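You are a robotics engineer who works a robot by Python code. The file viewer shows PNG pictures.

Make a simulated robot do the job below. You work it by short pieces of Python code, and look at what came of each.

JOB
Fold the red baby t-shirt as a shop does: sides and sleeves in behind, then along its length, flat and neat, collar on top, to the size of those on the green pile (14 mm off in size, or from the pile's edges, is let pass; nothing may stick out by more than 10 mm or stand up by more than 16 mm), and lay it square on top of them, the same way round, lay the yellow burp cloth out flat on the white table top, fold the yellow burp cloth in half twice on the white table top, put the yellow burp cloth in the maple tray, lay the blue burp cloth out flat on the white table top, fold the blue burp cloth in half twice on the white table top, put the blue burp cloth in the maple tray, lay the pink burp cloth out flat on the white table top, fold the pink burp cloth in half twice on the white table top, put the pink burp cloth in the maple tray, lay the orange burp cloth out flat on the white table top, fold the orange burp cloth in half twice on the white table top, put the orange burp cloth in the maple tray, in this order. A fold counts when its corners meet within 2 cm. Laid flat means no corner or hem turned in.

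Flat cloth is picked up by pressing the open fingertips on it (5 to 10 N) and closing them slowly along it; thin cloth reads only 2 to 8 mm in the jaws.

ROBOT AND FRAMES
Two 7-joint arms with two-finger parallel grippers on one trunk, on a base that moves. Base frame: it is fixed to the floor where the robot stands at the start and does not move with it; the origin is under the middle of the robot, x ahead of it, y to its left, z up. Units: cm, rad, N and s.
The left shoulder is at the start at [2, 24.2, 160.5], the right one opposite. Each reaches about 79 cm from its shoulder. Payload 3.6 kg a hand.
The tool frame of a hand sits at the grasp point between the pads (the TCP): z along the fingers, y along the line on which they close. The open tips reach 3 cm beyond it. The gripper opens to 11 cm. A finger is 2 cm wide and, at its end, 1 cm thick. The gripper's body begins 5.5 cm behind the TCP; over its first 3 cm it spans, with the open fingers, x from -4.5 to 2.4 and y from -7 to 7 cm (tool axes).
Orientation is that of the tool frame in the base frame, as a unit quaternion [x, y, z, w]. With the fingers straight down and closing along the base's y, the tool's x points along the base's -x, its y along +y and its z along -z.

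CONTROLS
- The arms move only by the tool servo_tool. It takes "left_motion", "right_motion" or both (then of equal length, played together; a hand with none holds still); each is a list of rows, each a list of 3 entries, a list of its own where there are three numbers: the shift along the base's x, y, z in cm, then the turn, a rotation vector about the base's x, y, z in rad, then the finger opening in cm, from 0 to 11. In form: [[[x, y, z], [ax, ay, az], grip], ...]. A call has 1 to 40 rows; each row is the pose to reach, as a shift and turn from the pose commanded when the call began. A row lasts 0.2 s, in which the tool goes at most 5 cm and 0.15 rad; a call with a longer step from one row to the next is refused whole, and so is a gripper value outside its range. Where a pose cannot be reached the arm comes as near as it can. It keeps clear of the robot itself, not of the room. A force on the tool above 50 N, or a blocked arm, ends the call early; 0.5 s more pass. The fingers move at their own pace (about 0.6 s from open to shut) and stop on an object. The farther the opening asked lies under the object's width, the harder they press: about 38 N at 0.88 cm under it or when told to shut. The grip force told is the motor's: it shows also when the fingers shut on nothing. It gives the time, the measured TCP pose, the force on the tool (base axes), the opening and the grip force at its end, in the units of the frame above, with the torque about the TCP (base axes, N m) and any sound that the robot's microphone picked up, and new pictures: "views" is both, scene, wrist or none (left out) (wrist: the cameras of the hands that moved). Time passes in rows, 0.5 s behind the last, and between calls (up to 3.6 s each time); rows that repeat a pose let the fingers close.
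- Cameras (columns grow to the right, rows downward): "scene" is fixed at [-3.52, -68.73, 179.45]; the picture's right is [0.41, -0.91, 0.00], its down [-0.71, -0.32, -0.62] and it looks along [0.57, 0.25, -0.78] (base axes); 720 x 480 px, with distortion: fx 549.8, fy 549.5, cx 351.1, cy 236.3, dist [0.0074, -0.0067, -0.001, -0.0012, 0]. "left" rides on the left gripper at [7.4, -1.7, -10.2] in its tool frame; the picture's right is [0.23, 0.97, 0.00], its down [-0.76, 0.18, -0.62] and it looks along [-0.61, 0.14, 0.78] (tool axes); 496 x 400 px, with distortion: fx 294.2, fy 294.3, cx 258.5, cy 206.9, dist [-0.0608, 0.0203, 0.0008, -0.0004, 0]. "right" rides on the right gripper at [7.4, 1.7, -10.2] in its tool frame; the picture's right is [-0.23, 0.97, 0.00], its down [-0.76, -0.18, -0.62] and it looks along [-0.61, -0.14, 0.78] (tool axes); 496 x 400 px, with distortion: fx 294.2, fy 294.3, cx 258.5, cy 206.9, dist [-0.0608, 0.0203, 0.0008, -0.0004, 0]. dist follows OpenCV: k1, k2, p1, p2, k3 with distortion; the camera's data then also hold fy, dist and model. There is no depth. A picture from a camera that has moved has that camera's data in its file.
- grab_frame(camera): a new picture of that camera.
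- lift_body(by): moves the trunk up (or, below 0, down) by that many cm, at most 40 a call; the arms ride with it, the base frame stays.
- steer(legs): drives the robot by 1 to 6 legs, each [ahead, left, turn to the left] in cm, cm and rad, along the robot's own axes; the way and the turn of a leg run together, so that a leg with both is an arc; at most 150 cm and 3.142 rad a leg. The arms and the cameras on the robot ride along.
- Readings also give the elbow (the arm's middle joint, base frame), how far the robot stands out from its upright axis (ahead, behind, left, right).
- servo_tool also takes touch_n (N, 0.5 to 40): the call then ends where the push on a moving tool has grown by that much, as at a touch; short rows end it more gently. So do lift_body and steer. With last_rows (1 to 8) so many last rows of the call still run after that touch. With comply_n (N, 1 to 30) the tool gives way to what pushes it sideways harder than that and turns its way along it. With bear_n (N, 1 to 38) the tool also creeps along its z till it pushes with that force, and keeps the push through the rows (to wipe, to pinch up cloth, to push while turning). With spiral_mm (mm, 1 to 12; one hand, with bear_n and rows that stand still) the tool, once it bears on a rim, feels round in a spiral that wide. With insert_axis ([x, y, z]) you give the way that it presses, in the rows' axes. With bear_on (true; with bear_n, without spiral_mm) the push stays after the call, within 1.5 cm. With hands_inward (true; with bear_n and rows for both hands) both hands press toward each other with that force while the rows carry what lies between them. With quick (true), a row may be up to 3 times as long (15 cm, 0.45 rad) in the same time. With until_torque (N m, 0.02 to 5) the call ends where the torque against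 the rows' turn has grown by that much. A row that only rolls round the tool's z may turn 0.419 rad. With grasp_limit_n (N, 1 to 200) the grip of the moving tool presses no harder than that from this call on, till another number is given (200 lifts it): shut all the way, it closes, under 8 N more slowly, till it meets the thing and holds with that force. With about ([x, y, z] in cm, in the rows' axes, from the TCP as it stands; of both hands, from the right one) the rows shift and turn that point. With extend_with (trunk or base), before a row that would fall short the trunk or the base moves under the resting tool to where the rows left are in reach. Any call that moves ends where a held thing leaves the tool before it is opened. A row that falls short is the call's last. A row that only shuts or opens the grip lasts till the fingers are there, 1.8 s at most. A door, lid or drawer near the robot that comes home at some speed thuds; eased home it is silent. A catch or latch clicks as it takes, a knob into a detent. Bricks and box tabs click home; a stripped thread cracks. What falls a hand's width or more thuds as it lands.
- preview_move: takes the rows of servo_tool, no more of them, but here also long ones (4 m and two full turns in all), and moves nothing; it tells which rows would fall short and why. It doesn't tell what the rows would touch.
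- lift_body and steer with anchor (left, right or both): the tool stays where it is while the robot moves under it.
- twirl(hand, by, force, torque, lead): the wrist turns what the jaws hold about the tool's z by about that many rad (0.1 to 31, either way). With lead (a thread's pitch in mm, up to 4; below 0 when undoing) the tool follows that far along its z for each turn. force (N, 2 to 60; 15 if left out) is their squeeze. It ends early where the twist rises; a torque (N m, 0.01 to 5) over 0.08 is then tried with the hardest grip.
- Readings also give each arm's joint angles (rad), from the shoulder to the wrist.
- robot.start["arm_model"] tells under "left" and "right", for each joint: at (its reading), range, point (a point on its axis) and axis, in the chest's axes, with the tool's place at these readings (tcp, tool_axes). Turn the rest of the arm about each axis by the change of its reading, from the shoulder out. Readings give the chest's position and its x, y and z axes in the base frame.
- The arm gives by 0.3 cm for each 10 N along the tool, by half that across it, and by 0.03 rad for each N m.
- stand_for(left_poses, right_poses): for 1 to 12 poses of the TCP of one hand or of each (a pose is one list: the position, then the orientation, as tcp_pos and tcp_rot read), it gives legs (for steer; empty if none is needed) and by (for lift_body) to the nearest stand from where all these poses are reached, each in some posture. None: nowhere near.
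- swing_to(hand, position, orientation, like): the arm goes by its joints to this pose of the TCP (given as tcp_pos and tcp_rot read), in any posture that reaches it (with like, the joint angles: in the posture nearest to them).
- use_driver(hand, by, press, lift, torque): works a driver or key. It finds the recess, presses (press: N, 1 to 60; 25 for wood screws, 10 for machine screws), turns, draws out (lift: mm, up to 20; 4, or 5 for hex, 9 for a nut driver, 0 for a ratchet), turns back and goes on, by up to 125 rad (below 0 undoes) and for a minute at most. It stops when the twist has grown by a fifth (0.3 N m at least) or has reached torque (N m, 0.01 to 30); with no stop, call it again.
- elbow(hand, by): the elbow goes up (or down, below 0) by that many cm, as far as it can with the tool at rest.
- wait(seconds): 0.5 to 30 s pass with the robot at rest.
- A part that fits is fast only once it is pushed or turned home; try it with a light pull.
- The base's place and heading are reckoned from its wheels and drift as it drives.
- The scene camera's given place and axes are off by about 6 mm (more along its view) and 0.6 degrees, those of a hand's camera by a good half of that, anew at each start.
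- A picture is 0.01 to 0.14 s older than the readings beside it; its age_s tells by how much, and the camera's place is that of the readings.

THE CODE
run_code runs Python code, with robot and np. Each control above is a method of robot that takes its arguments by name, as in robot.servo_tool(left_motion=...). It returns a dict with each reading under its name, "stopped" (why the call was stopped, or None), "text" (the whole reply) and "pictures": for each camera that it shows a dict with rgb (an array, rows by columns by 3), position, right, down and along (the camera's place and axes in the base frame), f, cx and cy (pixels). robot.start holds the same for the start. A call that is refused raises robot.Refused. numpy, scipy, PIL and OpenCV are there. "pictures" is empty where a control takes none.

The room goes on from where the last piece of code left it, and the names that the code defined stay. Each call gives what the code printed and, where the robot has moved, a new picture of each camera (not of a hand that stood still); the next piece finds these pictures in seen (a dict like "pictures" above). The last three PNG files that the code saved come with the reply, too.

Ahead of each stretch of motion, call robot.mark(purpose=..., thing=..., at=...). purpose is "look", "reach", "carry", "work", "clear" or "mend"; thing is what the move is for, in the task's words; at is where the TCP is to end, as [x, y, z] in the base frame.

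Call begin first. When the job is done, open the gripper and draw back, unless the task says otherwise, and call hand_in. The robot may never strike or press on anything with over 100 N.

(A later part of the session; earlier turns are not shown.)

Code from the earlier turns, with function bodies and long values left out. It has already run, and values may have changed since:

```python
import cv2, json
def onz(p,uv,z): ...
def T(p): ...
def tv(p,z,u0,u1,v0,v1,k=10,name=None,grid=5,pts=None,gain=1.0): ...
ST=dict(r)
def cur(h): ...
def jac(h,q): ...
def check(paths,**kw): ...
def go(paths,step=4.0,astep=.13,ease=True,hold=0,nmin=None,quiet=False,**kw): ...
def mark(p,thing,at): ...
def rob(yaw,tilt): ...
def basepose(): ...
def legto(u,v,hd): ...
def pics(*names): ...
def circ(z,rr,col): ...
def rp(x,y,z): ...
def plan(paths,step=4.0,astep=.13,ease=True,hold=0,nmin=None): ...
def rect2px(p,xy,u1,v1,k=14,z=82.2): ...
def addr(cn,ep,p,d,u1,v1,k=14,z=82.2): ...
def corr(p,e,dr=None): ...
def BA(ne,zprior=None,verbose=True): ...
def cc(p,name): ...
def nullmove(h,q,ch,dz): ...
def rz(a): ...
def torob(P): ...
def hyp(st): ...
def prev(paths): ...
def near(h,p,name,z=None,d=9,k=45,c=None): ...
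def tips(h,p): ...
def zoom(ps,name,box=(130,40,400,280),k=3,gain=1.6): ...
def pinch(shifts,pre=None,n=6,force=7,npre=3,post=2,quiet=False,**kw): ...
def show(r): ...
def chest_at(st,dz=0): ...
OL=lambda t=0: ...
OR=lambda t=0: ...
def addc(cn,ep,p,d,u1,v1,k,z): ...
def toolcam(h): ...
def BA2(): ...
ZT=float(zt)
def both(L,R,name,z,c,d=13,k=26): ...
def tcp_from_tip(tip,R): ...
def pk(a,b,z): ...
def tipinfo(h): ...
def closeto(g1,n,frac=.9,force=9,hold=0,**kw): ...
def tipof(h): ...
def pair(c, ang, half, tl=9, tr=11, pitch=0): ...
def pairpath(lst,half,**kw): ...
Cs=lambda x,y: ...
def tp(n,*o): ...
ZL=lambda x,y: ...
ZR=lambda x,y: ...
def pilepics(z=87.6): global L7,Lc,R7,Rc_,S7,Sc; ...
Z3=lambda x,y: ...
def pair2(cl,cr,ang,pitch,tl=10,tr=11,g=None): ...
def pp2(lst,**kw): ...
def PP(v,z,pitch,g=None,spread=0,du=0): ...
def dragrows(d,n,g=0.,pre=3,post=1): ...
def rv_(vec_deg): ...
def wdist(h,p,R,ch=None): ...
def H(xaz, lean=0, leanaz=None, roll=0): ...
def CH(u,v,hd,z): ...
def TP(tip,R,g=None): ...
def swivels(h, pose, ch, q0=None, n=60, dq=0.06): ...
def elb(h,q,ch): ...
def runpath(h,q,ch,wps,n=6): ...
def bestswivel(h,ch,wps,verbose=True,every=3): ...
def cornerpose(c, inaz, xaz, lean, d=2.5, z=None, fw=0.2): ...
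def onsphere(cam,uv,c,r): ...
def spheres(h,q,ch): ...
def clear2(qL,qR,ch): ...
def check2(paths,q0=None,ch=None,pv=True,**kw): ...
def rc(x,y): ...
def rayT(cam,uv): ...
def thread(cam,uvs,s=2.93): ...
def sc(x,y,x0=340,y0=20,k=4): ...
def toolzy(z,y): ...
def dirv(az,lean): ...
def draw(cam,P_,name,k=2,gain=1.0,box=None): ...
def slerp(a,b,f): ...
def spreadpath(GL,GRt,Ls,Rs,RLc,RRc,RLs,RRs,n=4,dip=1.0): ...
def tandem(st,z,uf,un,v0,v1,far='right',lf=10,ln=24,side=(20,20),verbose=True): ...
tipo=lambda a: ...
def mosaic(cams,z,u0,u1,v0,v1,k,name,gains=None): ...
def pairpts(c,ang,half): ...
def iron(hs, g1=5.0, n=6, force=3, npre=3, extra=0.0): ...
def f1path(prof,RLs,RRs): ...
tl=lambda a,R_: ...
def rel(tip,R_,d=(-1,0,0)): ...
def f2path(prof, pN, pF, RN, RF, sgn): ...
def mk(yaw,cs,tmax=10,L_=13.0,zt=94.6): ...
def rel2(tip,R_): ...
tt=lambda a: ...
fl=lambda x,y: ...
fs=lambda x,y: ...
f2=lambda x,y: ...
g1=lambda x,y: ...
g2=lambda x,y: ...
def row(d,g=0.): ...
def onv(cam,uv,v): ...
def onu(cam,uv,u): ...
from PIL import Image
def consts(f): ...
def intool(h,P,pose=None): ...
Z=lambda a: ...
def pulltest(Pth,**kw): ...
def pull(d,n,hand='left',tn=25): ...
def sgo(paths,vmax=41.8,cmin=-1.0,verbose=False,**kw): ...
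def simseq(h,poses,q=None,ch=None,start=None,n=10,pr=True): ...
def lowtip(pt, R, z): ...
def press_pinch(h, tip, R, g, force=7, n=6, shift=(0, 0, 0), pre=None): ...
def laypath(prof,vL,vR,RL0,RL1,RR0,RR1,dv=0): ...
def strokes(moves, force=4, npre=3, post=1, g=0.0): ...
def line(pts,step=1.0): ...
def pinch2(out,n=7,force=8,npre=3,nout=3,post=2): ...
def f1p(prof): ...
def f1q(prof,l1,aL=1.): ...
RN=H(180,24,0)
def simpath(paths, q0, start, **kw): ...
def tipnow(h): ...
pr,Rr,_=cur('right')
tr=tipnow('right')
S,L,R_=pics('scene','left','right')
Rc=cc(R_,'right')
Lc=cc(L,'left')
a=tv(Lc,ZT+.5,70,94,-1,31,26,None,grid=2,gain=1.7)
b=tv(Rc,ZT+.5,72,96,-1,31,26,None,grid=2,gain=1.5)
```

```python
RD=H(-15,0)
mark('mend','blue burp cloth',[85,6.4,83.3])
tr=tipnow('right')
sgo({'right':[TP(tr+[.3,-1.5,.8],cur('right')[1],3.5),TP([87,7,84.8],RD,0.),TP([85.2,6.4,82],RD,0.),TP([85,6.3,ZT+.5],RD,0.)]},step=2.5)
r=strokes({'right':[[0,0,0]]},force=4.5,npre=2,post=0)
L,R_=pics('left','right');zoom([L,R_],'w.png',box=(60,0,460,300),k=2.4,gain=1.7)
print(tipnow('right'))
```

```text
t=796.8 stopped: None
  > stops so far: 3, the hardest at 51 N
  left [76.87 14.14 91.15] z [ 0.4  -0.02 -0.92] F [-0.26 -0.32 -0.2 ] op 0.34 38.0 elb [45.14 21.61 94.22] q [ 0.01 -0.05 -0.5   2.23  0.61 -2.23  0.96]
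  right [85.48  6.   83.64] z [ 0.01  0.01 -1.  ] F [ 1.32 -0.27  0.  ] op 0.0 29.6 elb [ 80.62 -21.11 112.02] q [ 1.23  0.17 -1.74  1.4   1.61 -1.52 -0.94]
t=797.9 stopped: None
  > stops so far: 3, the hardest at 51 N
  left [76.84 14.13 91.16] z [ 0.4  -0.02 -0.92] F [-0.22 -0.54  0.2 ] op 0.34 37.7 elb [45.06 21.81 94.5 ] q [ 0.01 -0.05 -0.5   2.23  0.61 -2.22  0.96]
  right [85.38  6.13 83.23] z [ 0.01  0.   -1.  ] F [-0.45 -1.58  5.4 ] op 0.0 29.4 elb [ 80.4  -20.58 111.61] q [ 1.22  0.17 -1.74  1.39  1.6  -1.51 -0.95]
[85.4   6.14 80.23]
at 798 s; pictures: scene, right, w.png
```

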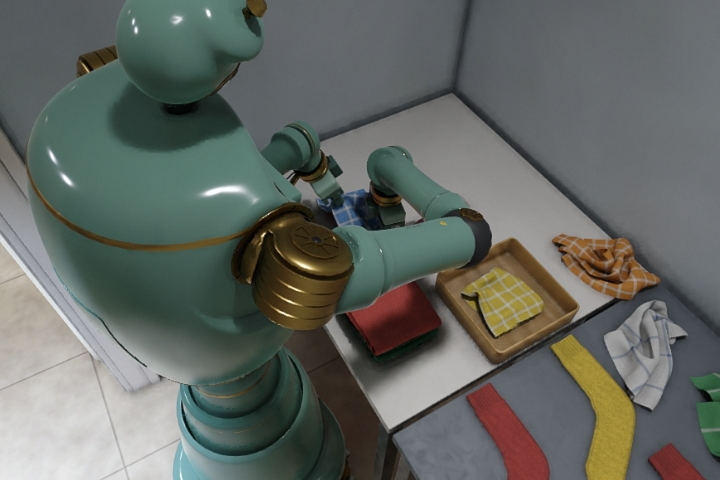

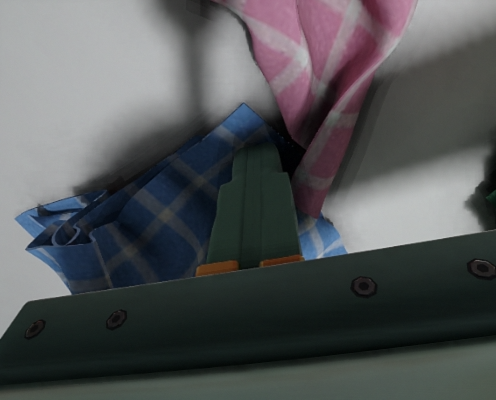

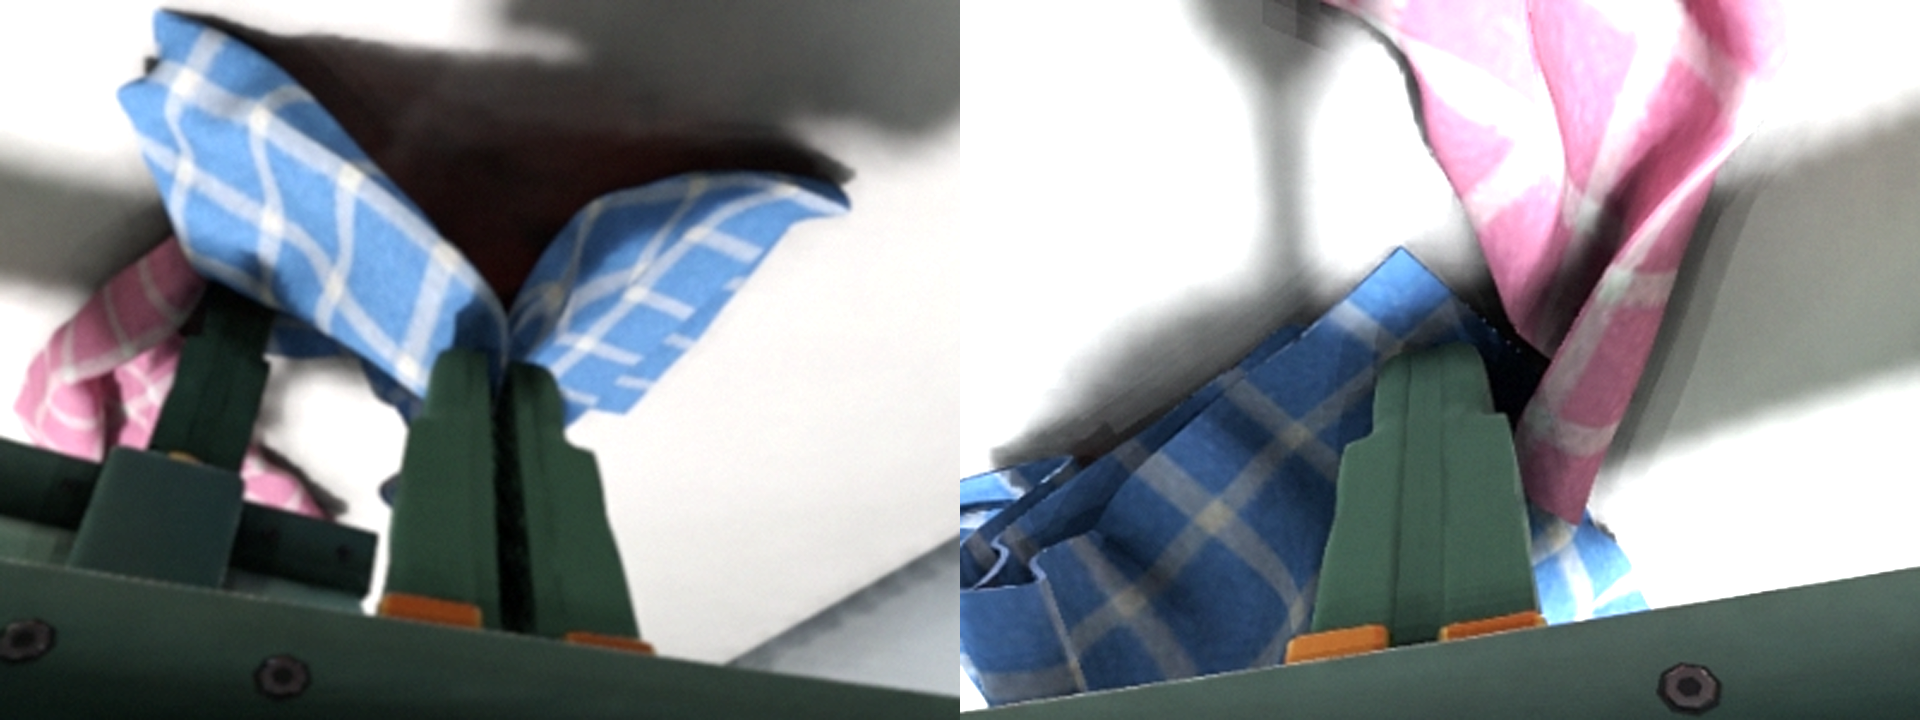

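```python
tr=tipnow('right');tl_=tipnow('left');Rl=cur('left')[1];Rr=cur('right')[1]
mark('mend','blue burp cloth',[76.4,12.6,83.9])
pl=[TP(tl_+[-.1,-.6,-1.8],Rl,0),TP(tl_+[-.25,-1.2,-4.2],Rl,0),TP([77.7,12.5,81.4],RN,0),TP([77.6,12.5,81.3],RN,2.2)]
pr=[TP(tr+[0,-1.2,0],Rr,0),TP(tr+[0,-2.3,0],Rr,0),TP(tr+[0,-3,0],Rr,0),TP(tr+[0,-3,0],Rr,0)]
check2({'left':pl,'right':pr},step=1.2)
rows,ab=plan({'left':pl,'right':pr},step=1.2)
print(np.round([r[0] for r in rows['right']],2)[:3],np.round([r[0] for r in rows['right']],2)[-1])
```

```text
10 rows: every row is in reach
  left q_end [-0.01  0.07 -0.62  2.05  0.42 -1.87  1.03] elb [43.5 24.9 94.2] | arm max v 30.9, elbow min z 94.2, q2min -0.04 q4min 2.05 q6 -2.20..-1.87 err 0.0
  right q_end [ 1.22  0.26 -1.75  1.48  1.58 -1.5  -0.95] elb [ 80.5 -23.8 112. ] | arm max v 13.8, elbow min z 111.8, q2min 0.17 q4min 1.40 q6 -1.51..-1.50 err 0.0
  clearance 3.0 (23, 13) row 0
[[-0.15 -0.2   0.  ]
 [-0.45 -0.61  0.  ]
 [-0.79 -1.07  0.  ]] [-1.78 -2.41  0.  ]
at 798 s; pictures: scene
```

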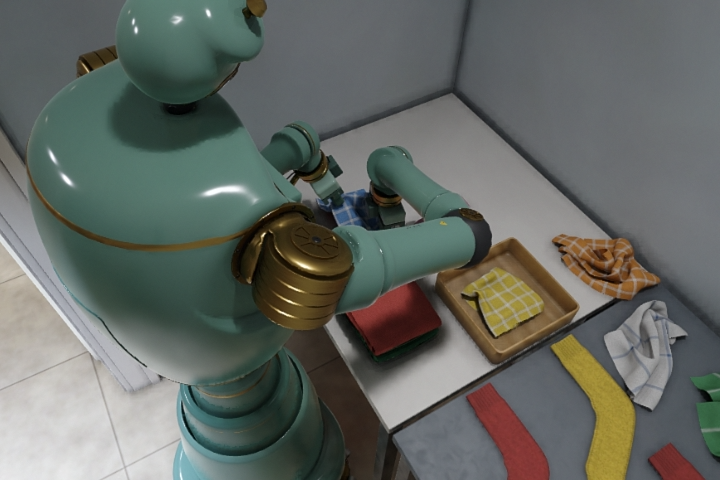

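```python
sgo({'left':pl[:3],'right':pr[:3]},step=1.2)
S,L,R_=pics('scene','left','right');zoom([L,R_],'w.png',box=(0,0,496,300),k=2,gain=1.7)
zoom([S],'s.png',box=(290,140,440,270),k=7,gain=1.8)
```

```text
t=799.9 stopped: None
  > stops so far: 3, the hardest at 51 N
  left [76.43 12.46 84.06] z [ 0.41 -0.   -0.91] F [0.38 0.66 1.4 ] op 0.34 37.9 elb [43.65 24.44 94.1 ] q [-0.02  0.07 -0.61  2.05  0.41 -1.87  1.01]
  right [85.31  3.13 83.32] z [ 0.01  0.01 -1.  ] F [-0.03  1.22  2.9 ] op 0.0 29.6 elb [ 80.57 -24.01 112.1 ] q [ 1.22  0.26 -1.74  1.49  1.58 -1.5  -0.94]
at 800 s; pictures: scene, right, left, w.png, s.png
```

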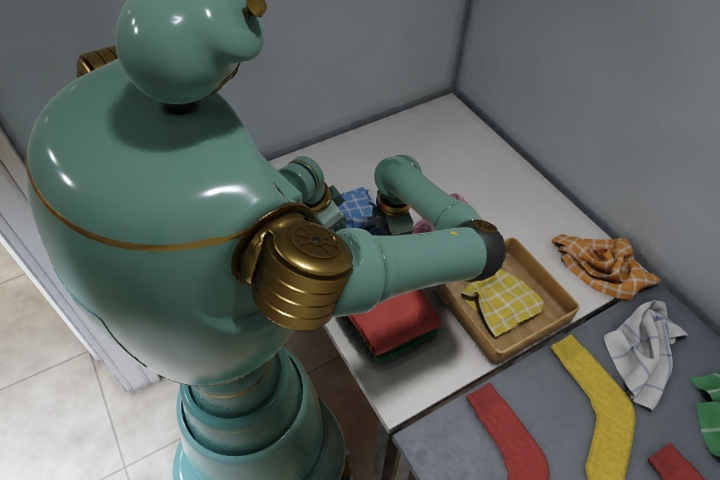

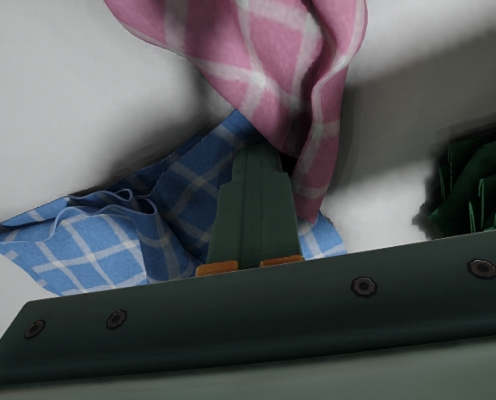

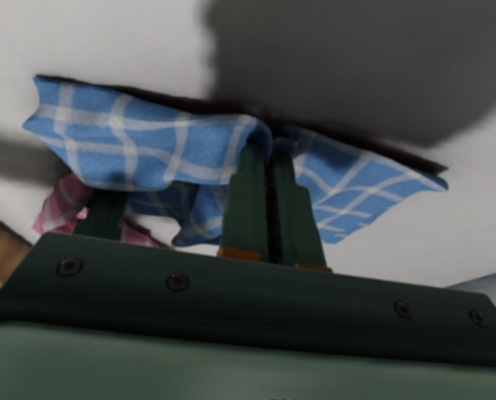

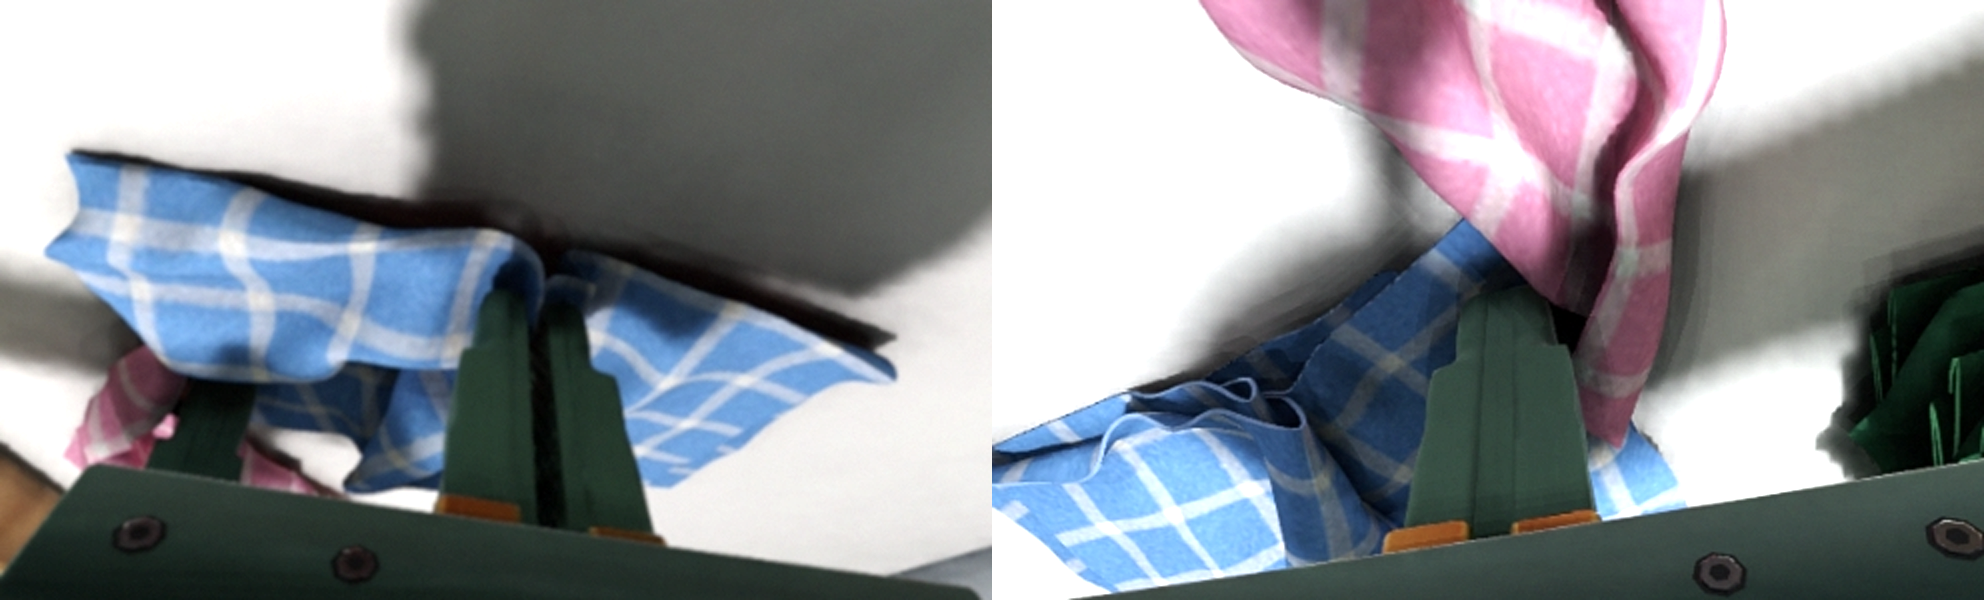

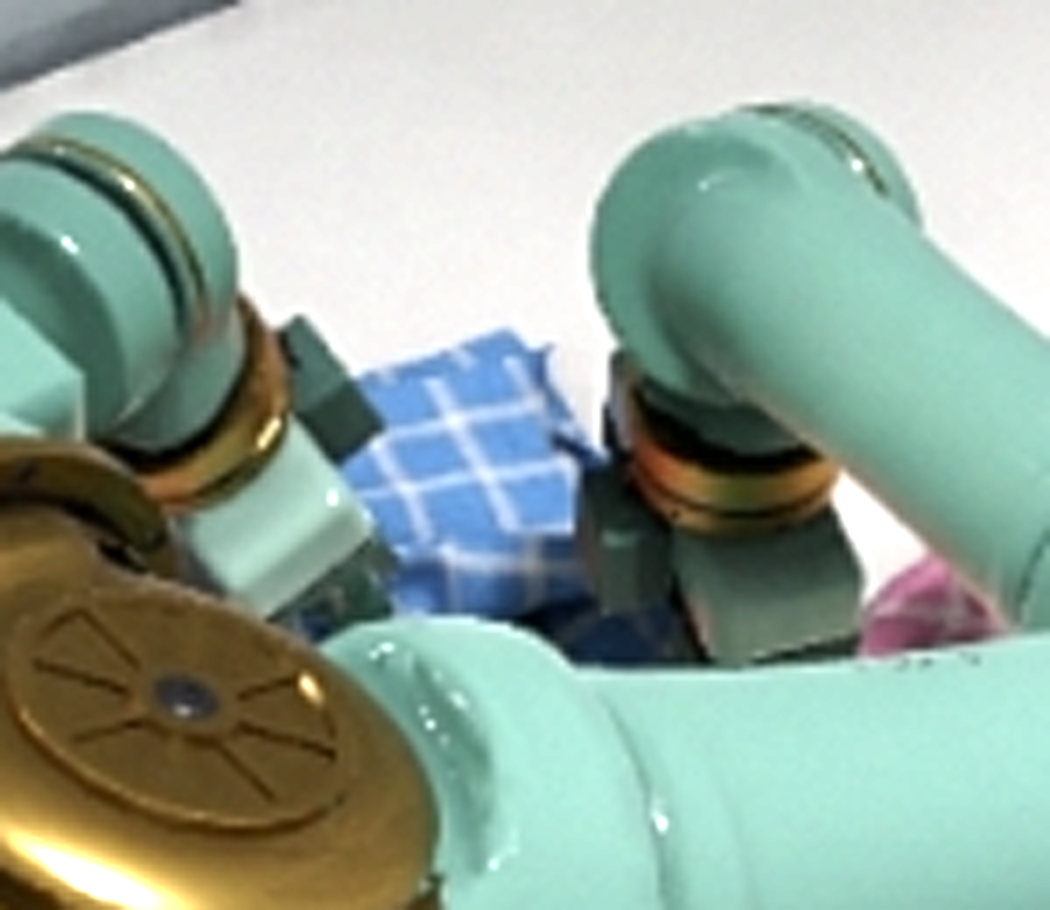

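```python
a=tv(cc(L,'left'),ZT+.5,70,94,-1,31,26,None,grid=2,gain=1.7,pts=[(84.8,18.6)]);b=tv(cc(R_,'right'),ZT+.5,72,96,-1,31,26,None,grid=2,gain=1.5,pts=[(84.8,18.6)]);c=tv(cc(S,'scene'),ZT+.5,72,96,-1,31,26,None,grid=2,gain=1.3,pts=[(84.8,18.6)])
Image.fromarray(np.hstack([a,b,c])).save('m1.png')
RLD=H(180,12,0)
tl_=tipnow('left')
pl=[TP(tl_+[-.1,0,.3],RN,2.2),TP(tl_+[-.5,.3,3.2],RN,2.2),TP([81.5,17.5,85],RLD,0.),TP(lowtip([84.3,18.6],RLD,82.3),RLD,0.),TP(lowtip([84.4,18.6],RLD,ZT+.55),RLD,0.)]
check2({'left':pl},step=2.5)
```

```text
10 rows: every row is in reach
  left q_end [ 0.27 -0.06 -0.32  1.72  0.69 -2.1   0.87] elb [53.  23.2 95.4] | arm max v 30.6, elbow min z 94.2, q2min -0.15 q4min 1.72 q6 -2.34..-1.87 err 0.0
  clearance 0.2 (13, 13) row 9
at 800 s; pictures: scene
```

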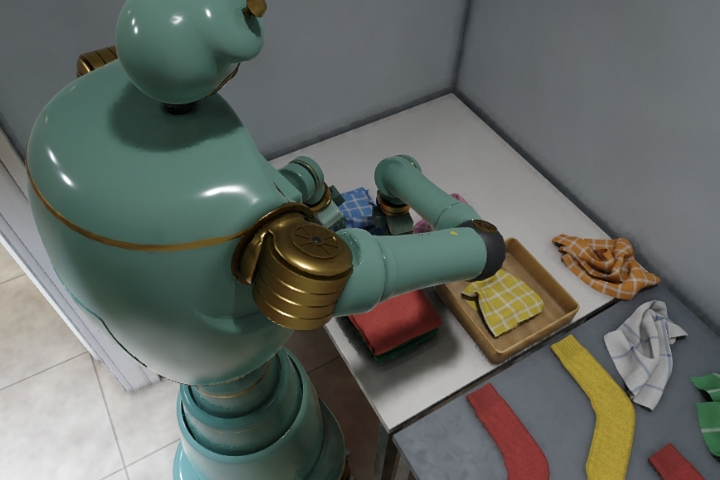

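View m1.png

```text
The path m1.png is not an absolute path, it should start with `/`. Maybe you meant /m1.png?
```

```python
import os;print(os.getcwd())
for R__,nm in [(H(180,24,0),'RN'),(H(180,18,0),'18'),(H(150,18,-30),'150'),(H(120,18,-60),'120')]:
    print(nm)
    pl=[TP(tl_+[-.1,0,.3],RN,2.2),TP(tl_+[-.5,.3,3.2],RN,2.2),TP([81.5,17.5,85],R__,0.),TP(lowtip([84.3,18.6],R__,82.3),R__,0.),TP(lowtip([84.4,18.6],R__,ZT+.55),R__,0.)]
    check2({'left':pl},step=2.5,pv=False)
Image.fromarray(np.hstack([a,b,c])).save('m1.png')
```

```text
/workdir/runs/start0
RN
  left q_end [ 0.18  0.1  -0.45  1.85  0.56 -1.8   0.86] elb [49.4 27.1 94.7] | arm max v 33.1, elbow min z 94.2, q2min 0.01 q4min 1.85 q6 -2.03..-1.80 err 0.0
  clearance 0.3 (13, 13) row 9
18
  left q_end [ 0.22  0.02 -0.39  1.79  0.63 -1.95  0.86] elb [51.2 25.1 94.9] | arm max v 31.1, elbow min z 94.2, q2min -0.06 q4min 1.79 q6 -2.19..-1.87 err 0.0
  clearance 0.1 (13, 13) row 9
150
  left q_end [ 0.28  0.15 -0.42  1.78  0.91 -1.92  0.41] elb [52.2 29.3 95.6] | arm max v 35.3, elbow min z 94.2, q2min 0.01 q4min 1.78 q6 -2.17..-1.87 err 0.0
  clearance 1.4 (13, 13) row 10
120
  left q_end [ 0.37  0.23 -0.46  1.7   1.18 -1.95 -0.05] elb [54.2 32.1 96.8] | arm max v 39.4, elbow min z 94.2, q2min 0.01 q4min 1.70 q6 -2.14..-1.87 err 0.0
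  clearance 3.4 (13, 15) row 0
at 800 s; pictures: none, as the robot has not moved
```

View /workdir/runs/start0/m1.png

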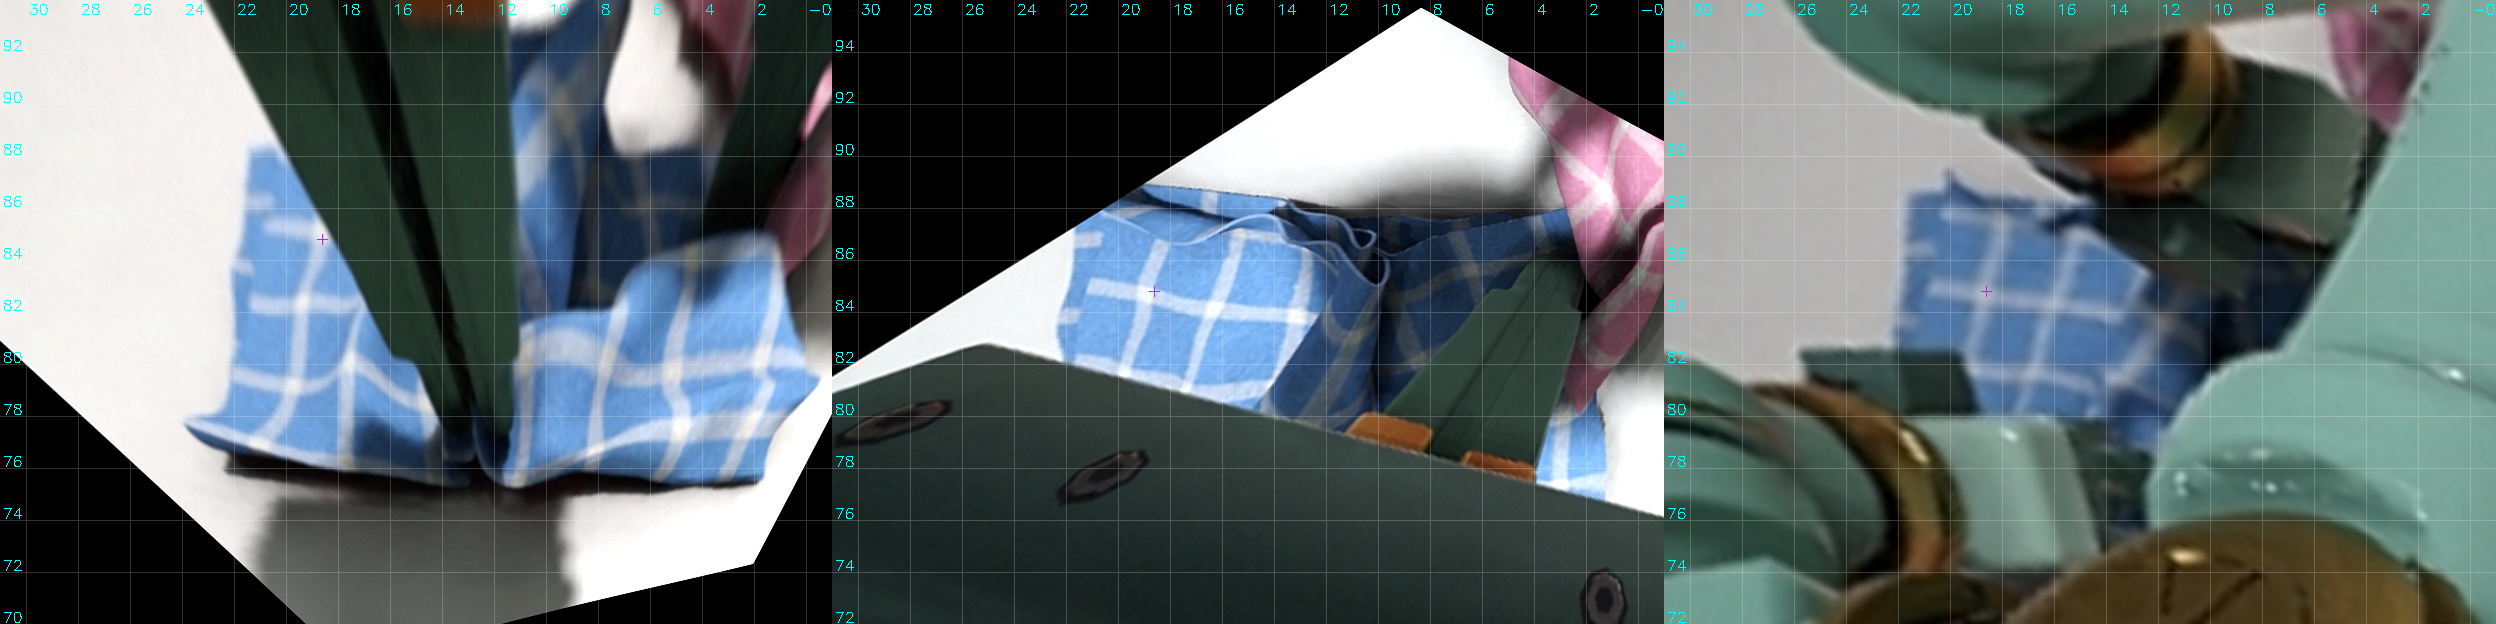

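```python
RLD=H(175,20,0)
pt=lowtip([83.6,19.7],RLD,ZT+.45)
mark('mend','blue burp cloth',pt+[0,0,3])
pl=[TP(tl_+[-.1,0,.3],RN,2.2),TP(tl_+[-.5,.4,3.2],RN,2.2),TP([81.5,19,85],RLD,0.),TP(pt+[-.3,0,1.8],RLD,0.),TP(pt,RLD,0.)]
sgo({'left':pl},step=2.5,cmin=.5)
r=strokes({'left':line([[0,6.6]],.9),'right':[[0,0,0]]},force=4.5,npre=3,post=1)
S,L,R_=pics('scene','left','right')
print(tipnow('left'),tipnow('right'))
a=tv(cc(L,'left'),ZT+.5,70,94,-1,31,20,None,grid=2,gain=1.7);b=tv(cc(R_,'right'),ZT+.5,70,94,-1,31,20,None,grid=2,gain=1.5);c=tv(cc(S,'scene'),ZT+.5,70,94,-1,31,20,None,grid=2,gain=1.3)
Image.fromarray(np.hstack([a,b,c])).save('m1.png')
```

```text
t=802.5 stopped: None
  > stops so far: 3, the hardest at 51 N
  left [83.29 19.9  83.82] z [ 0.34 -0.   -0.94] F [ 0.66 -0.38 -0.3 ] op 0.0 28.9 elb [49.51 27.39 95.28] q [ 0.19  0.1  -0.41  1.87  0.67 -1.92  0.81]
  right [85.32  3.1  83.32] z [ 0.01  0.01 -1.  ] F [-1.23  1.83  3.5 ] op 0.0 29.9 elb [ 80.57 -24.01 112.1 ] q [ 1.23  0.26 -1.74  1.49  1.58 -1.5  -0.94]
t=805.2 stopped: None
  > stops so far: 3, the hardest at 51 N
  left [83.48 26.27 83.43] z [ 0.35 -0.   -0.94] F [-0.67 -1.62  4.6 ] op 0.0 29.6 elb [49.2  31.14 95.39] q [ 0.19  0.23 -0.3   1.85  0.78 -1.85  0.7 ]
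  right [85.32  3.1  83.32] z [ 0.01  0.   -1.  ] F [0.94 0.57 4.5 ] op 0.0 29.9 elb [ 80.53 -23.78 112.22] q [ 1.22  0.26 -1.74  1.49  1.58 -1.5  -0.94]
[84.52 26.25 80.61] [85.34  3.12 80.32]
at 805 s; pictures: scene, left, m1.png
```

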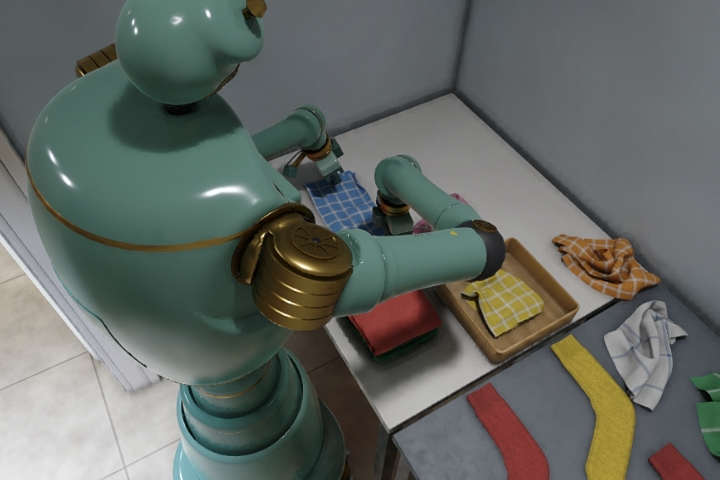

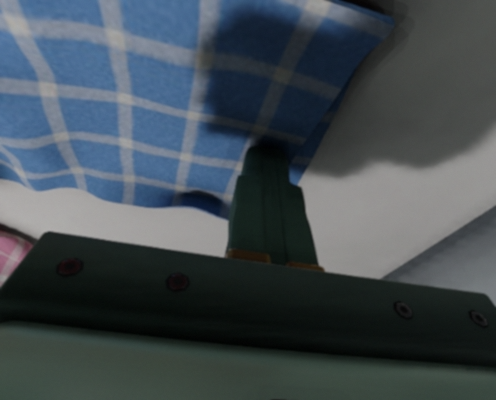

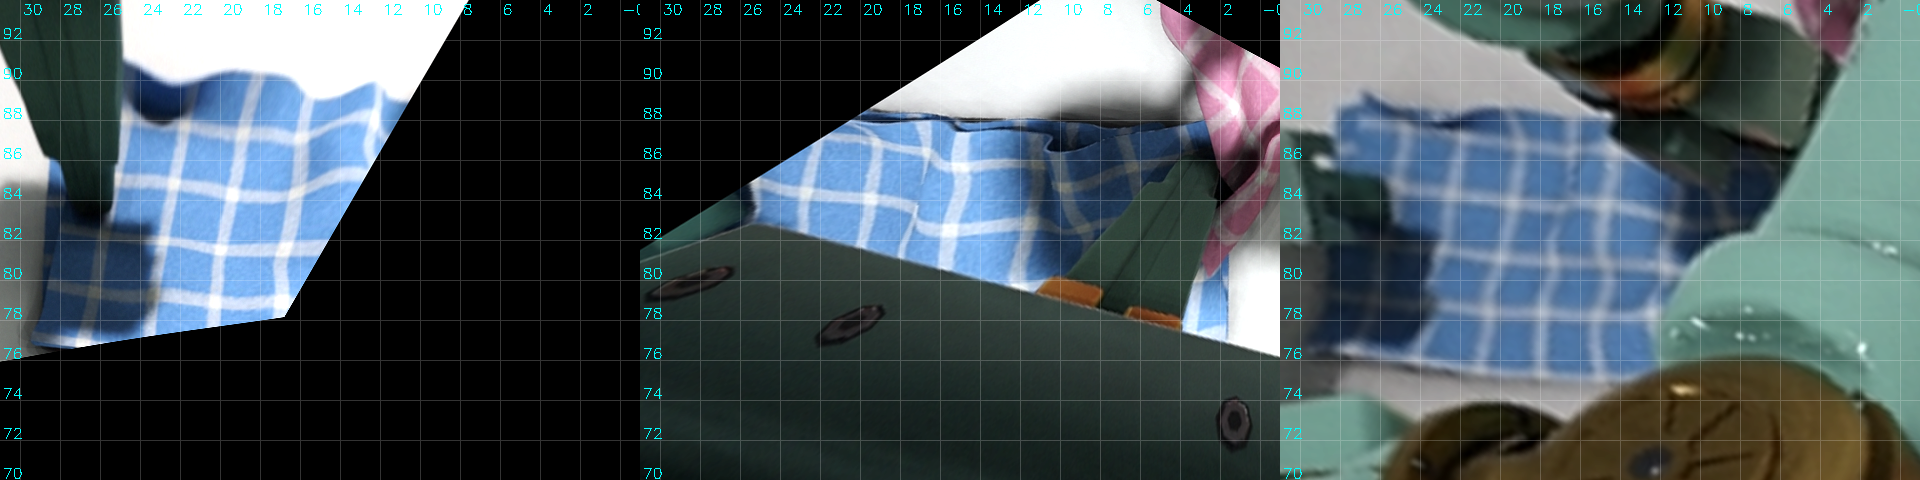

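```python
r=strokes({'left':line([[0,1.6]],.4),'right':[[0,0,0]]},force=4.5,npre=1,post=2)
S,L,R_=pics('scene','left','right')
print(tipnow('left'),tipnow('right'))
a=tv(cc(L,'left'),ZT+.5,70,94,-1,33,19,None,grid=2,gain=1.7);b=tv(cc(R_,'right'),ZT+.5,70,94,-1,33,19,None,grid=2,gain=1.5);c=tv(cc(S,'scene'),ZT+.5,70,94,-1,33,19,None,grid=2,gain=1.3)
Image.fromarray(np.hstack([a,b,c])).save('m1.png');zoom([L,R_],'w.png',box=(0,0,496,300),k=2,gain=1.9)
```

```text
t=807.0 stopped: None
  > stops so far: 3, the hardest at 51 N
  left [83.5  27.77 83.42] z [ 0.35 -0.01 -0.94] F [ 0.42 -2.42  5.4 ] op 0.0 29.4 elb [48.82 32.4  95.63] q [ 0.19  0.25 -0.28  1.85  0.81 -1.84  0.67]
  right [85.4   3.07 83.35] z [ 0.01  0.01 -1.  ] F [-0.34  0.62  3.4 ] op 0.0 29.1 elb [ 80.41 -23.93 112.11] q [ 1.22  0.26 -1.74  1.49  1.59 -1.5  -0.95]
[84.54 27.76 80.61] [85.42  3.09 80.35]
at 807 s; pictures: scene, left, m1.png, w.png
```

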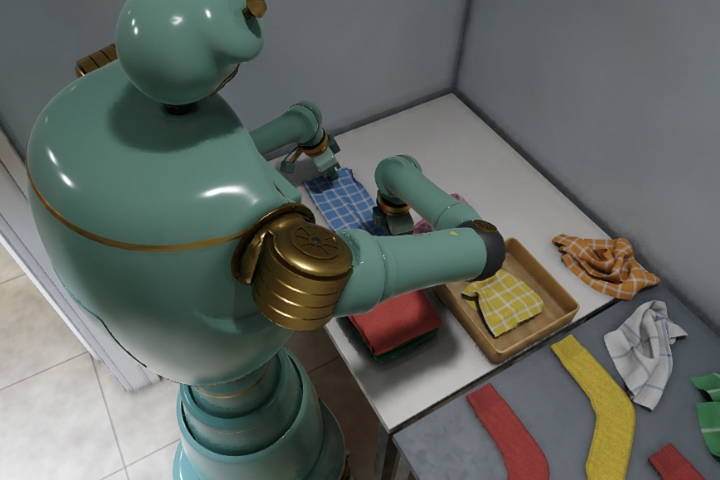

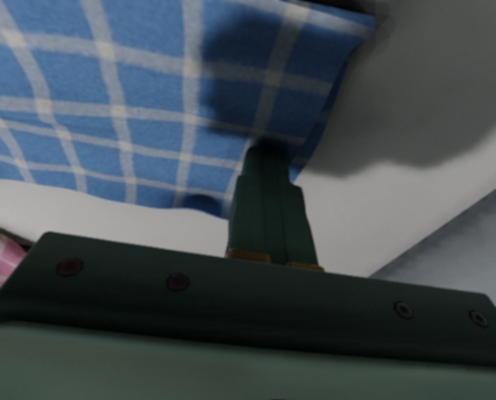

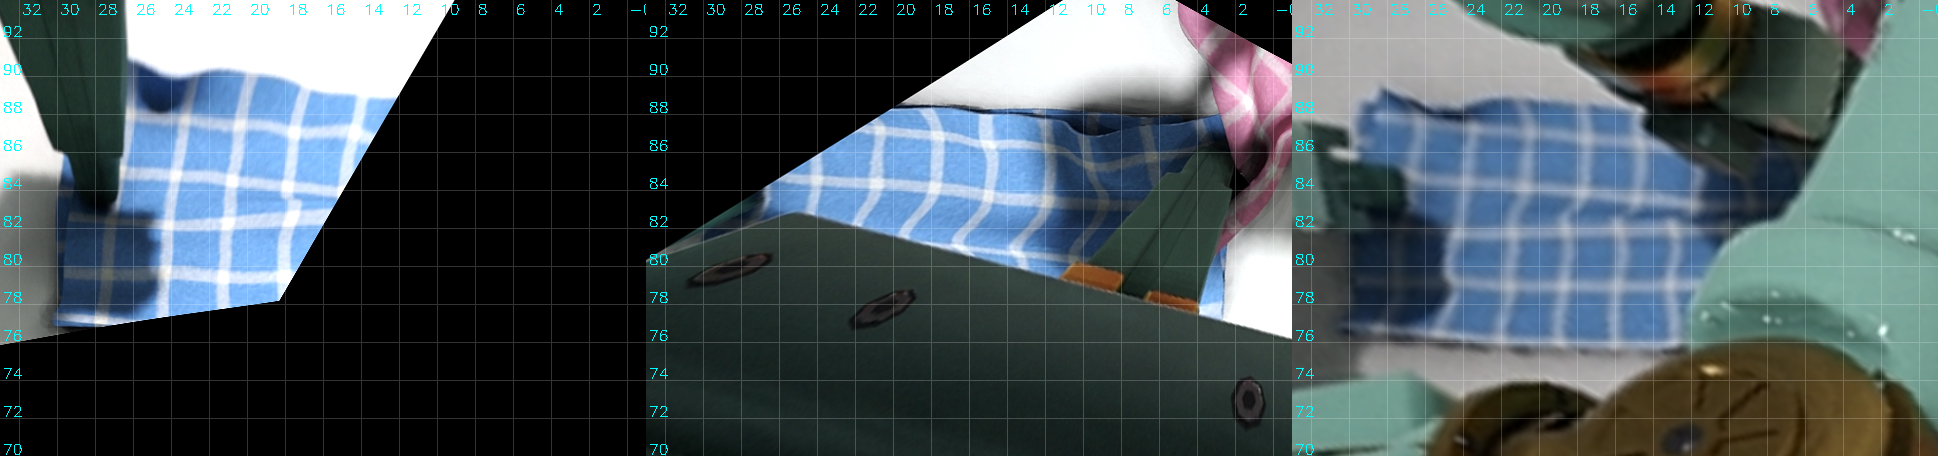

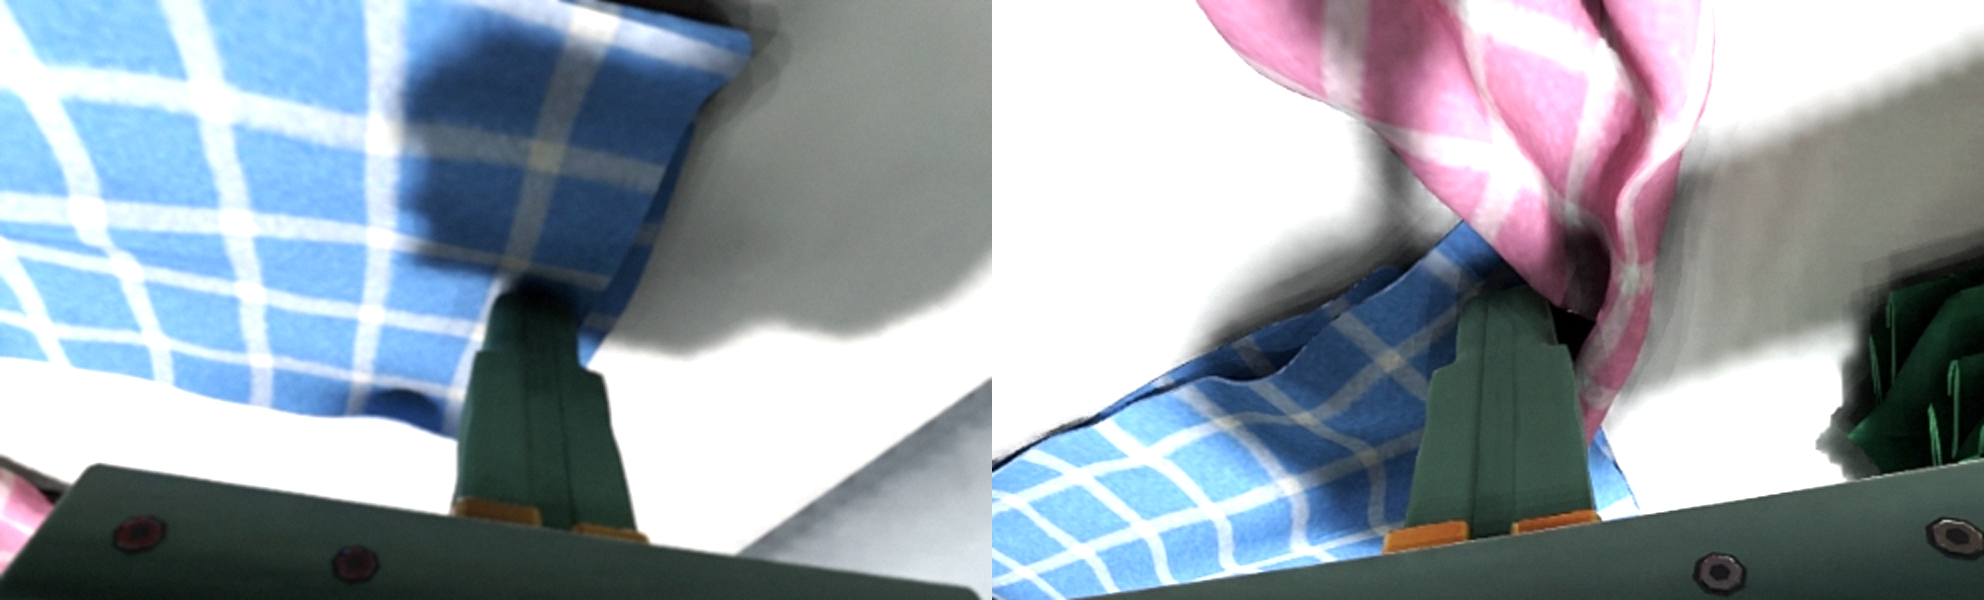

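```python
RV=H(-5,-20)
tr=tipnow('right')
mark('look','blue burp cloth',[91.3,6.2,85.5])
pr=[TP(tr+[0,.2,1.2],cur('right')[1],0),TP(tr+[1,1.6,3.3],H(-12,-5),1.5),TP([90.2,6.2,82.8],RV,4.5)]
check2({'right':pr},step=2.5)
sgo({'right':pr},step=2.5)
R_,=pics('right');zoom([R_],'w.png',box=(130,80,430,270),k=6,gain=2.0)
```

```text
6 rows: every row is in reach
  right q_end [ 1.24 -0.02 -1.56  0.73  2.11 -1.76 -1.62] elb [ 79.7 -15.1 112.8] | arm max v 13.6, elbow min z 112.4, q2min -0.02 q4min 0.73 q6 -1.76..-1.52 err 0.0
  clearance 8.6 (13, 13) row 2
t=808.7 stopped: None
  > stops so far: 3, the hardest at 51 N
  left [83.52 27.84 83.42] z [ 0.35 -0.   -0.94] F [-0.11 -1.2   5.1 ] op 0.0 29.5 elb [48.82 32.4  95.63] q [ 0.19  0.25 -0.28  1.85  0.81 -1.84  0.67]
  right [91.35  6.07 85.48] z [-0.34  0.02 -0.94] F [ 0.3 -0.4 -0.1] op 4.53 0.2 elb [ 79.65 -14.71 112.52] q [ 1.23 -0.03 -1.54  0.7   2.09 -1.77 -1.62]
at 809 s; pictures: scene, right, w.png
```

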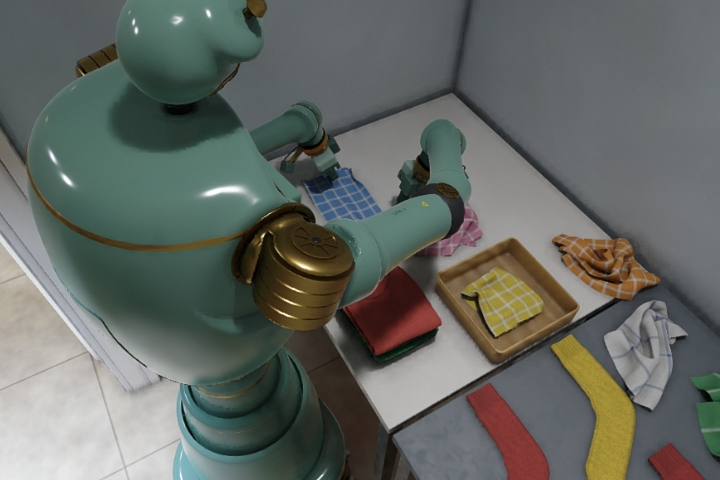

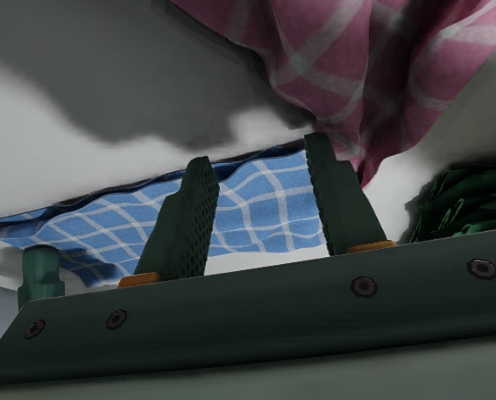

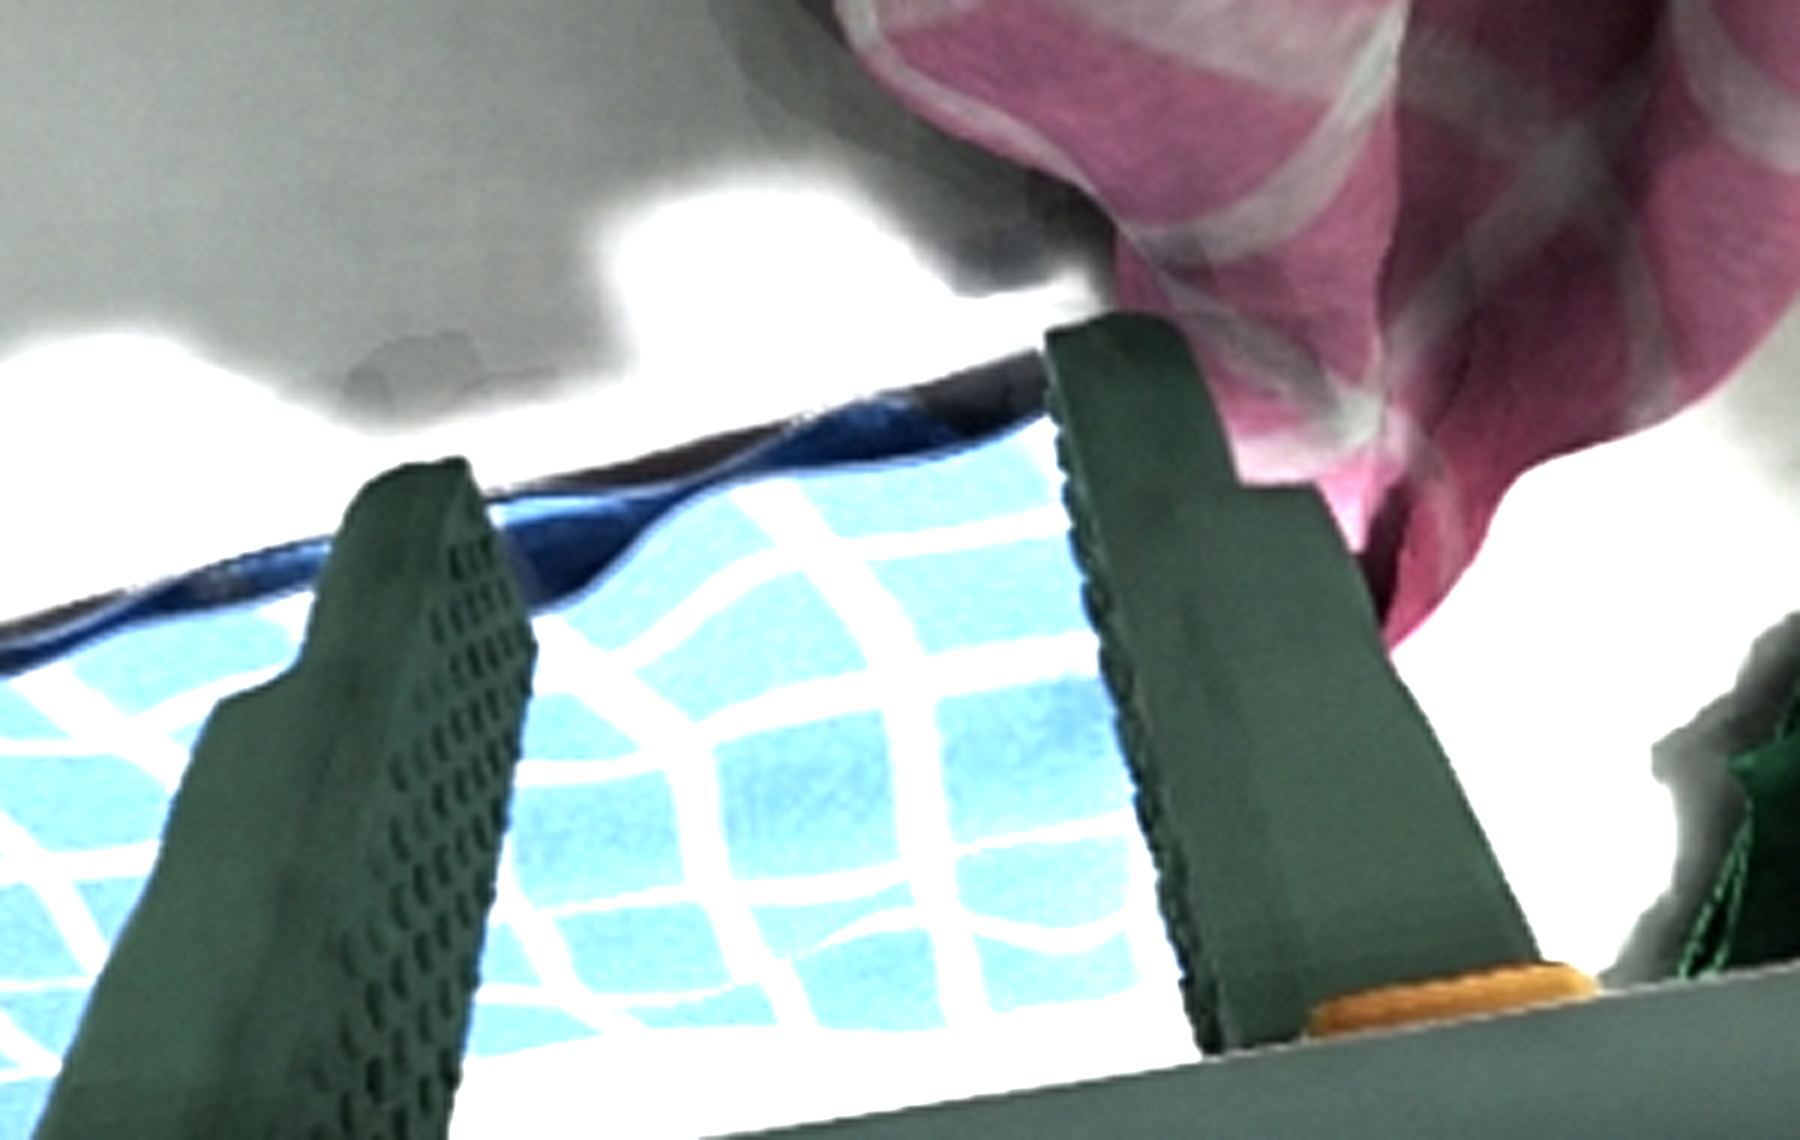

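```python
ims=[pics('right')[0]['rgb'].astype(float) for _ in range(3)]
im=np.mean(ims,0);box=(225,120,325,175)
z=cv2.resize(im[box[1]:box[3],box[0]:box[2]],None,fx=18,fy=18,interpolation=cv2.INTER_CUBIC)
z=255*np.clip(z/200,0,1)**.5
Image.fromarray(z.astype(np.uint8)).save('w.png')
Rc=cc(R_,'right')
for uv in[(280,146),(291,152.5),(304,149)]: print(T(onz(Rc,[uv],ZT+.25)).round(1))
```

```text
[88.4  5.3 80.2]
[87.6  4.8 80.2]
[87.6  4.  80.2]
at 809 s; pictures: w.png
```

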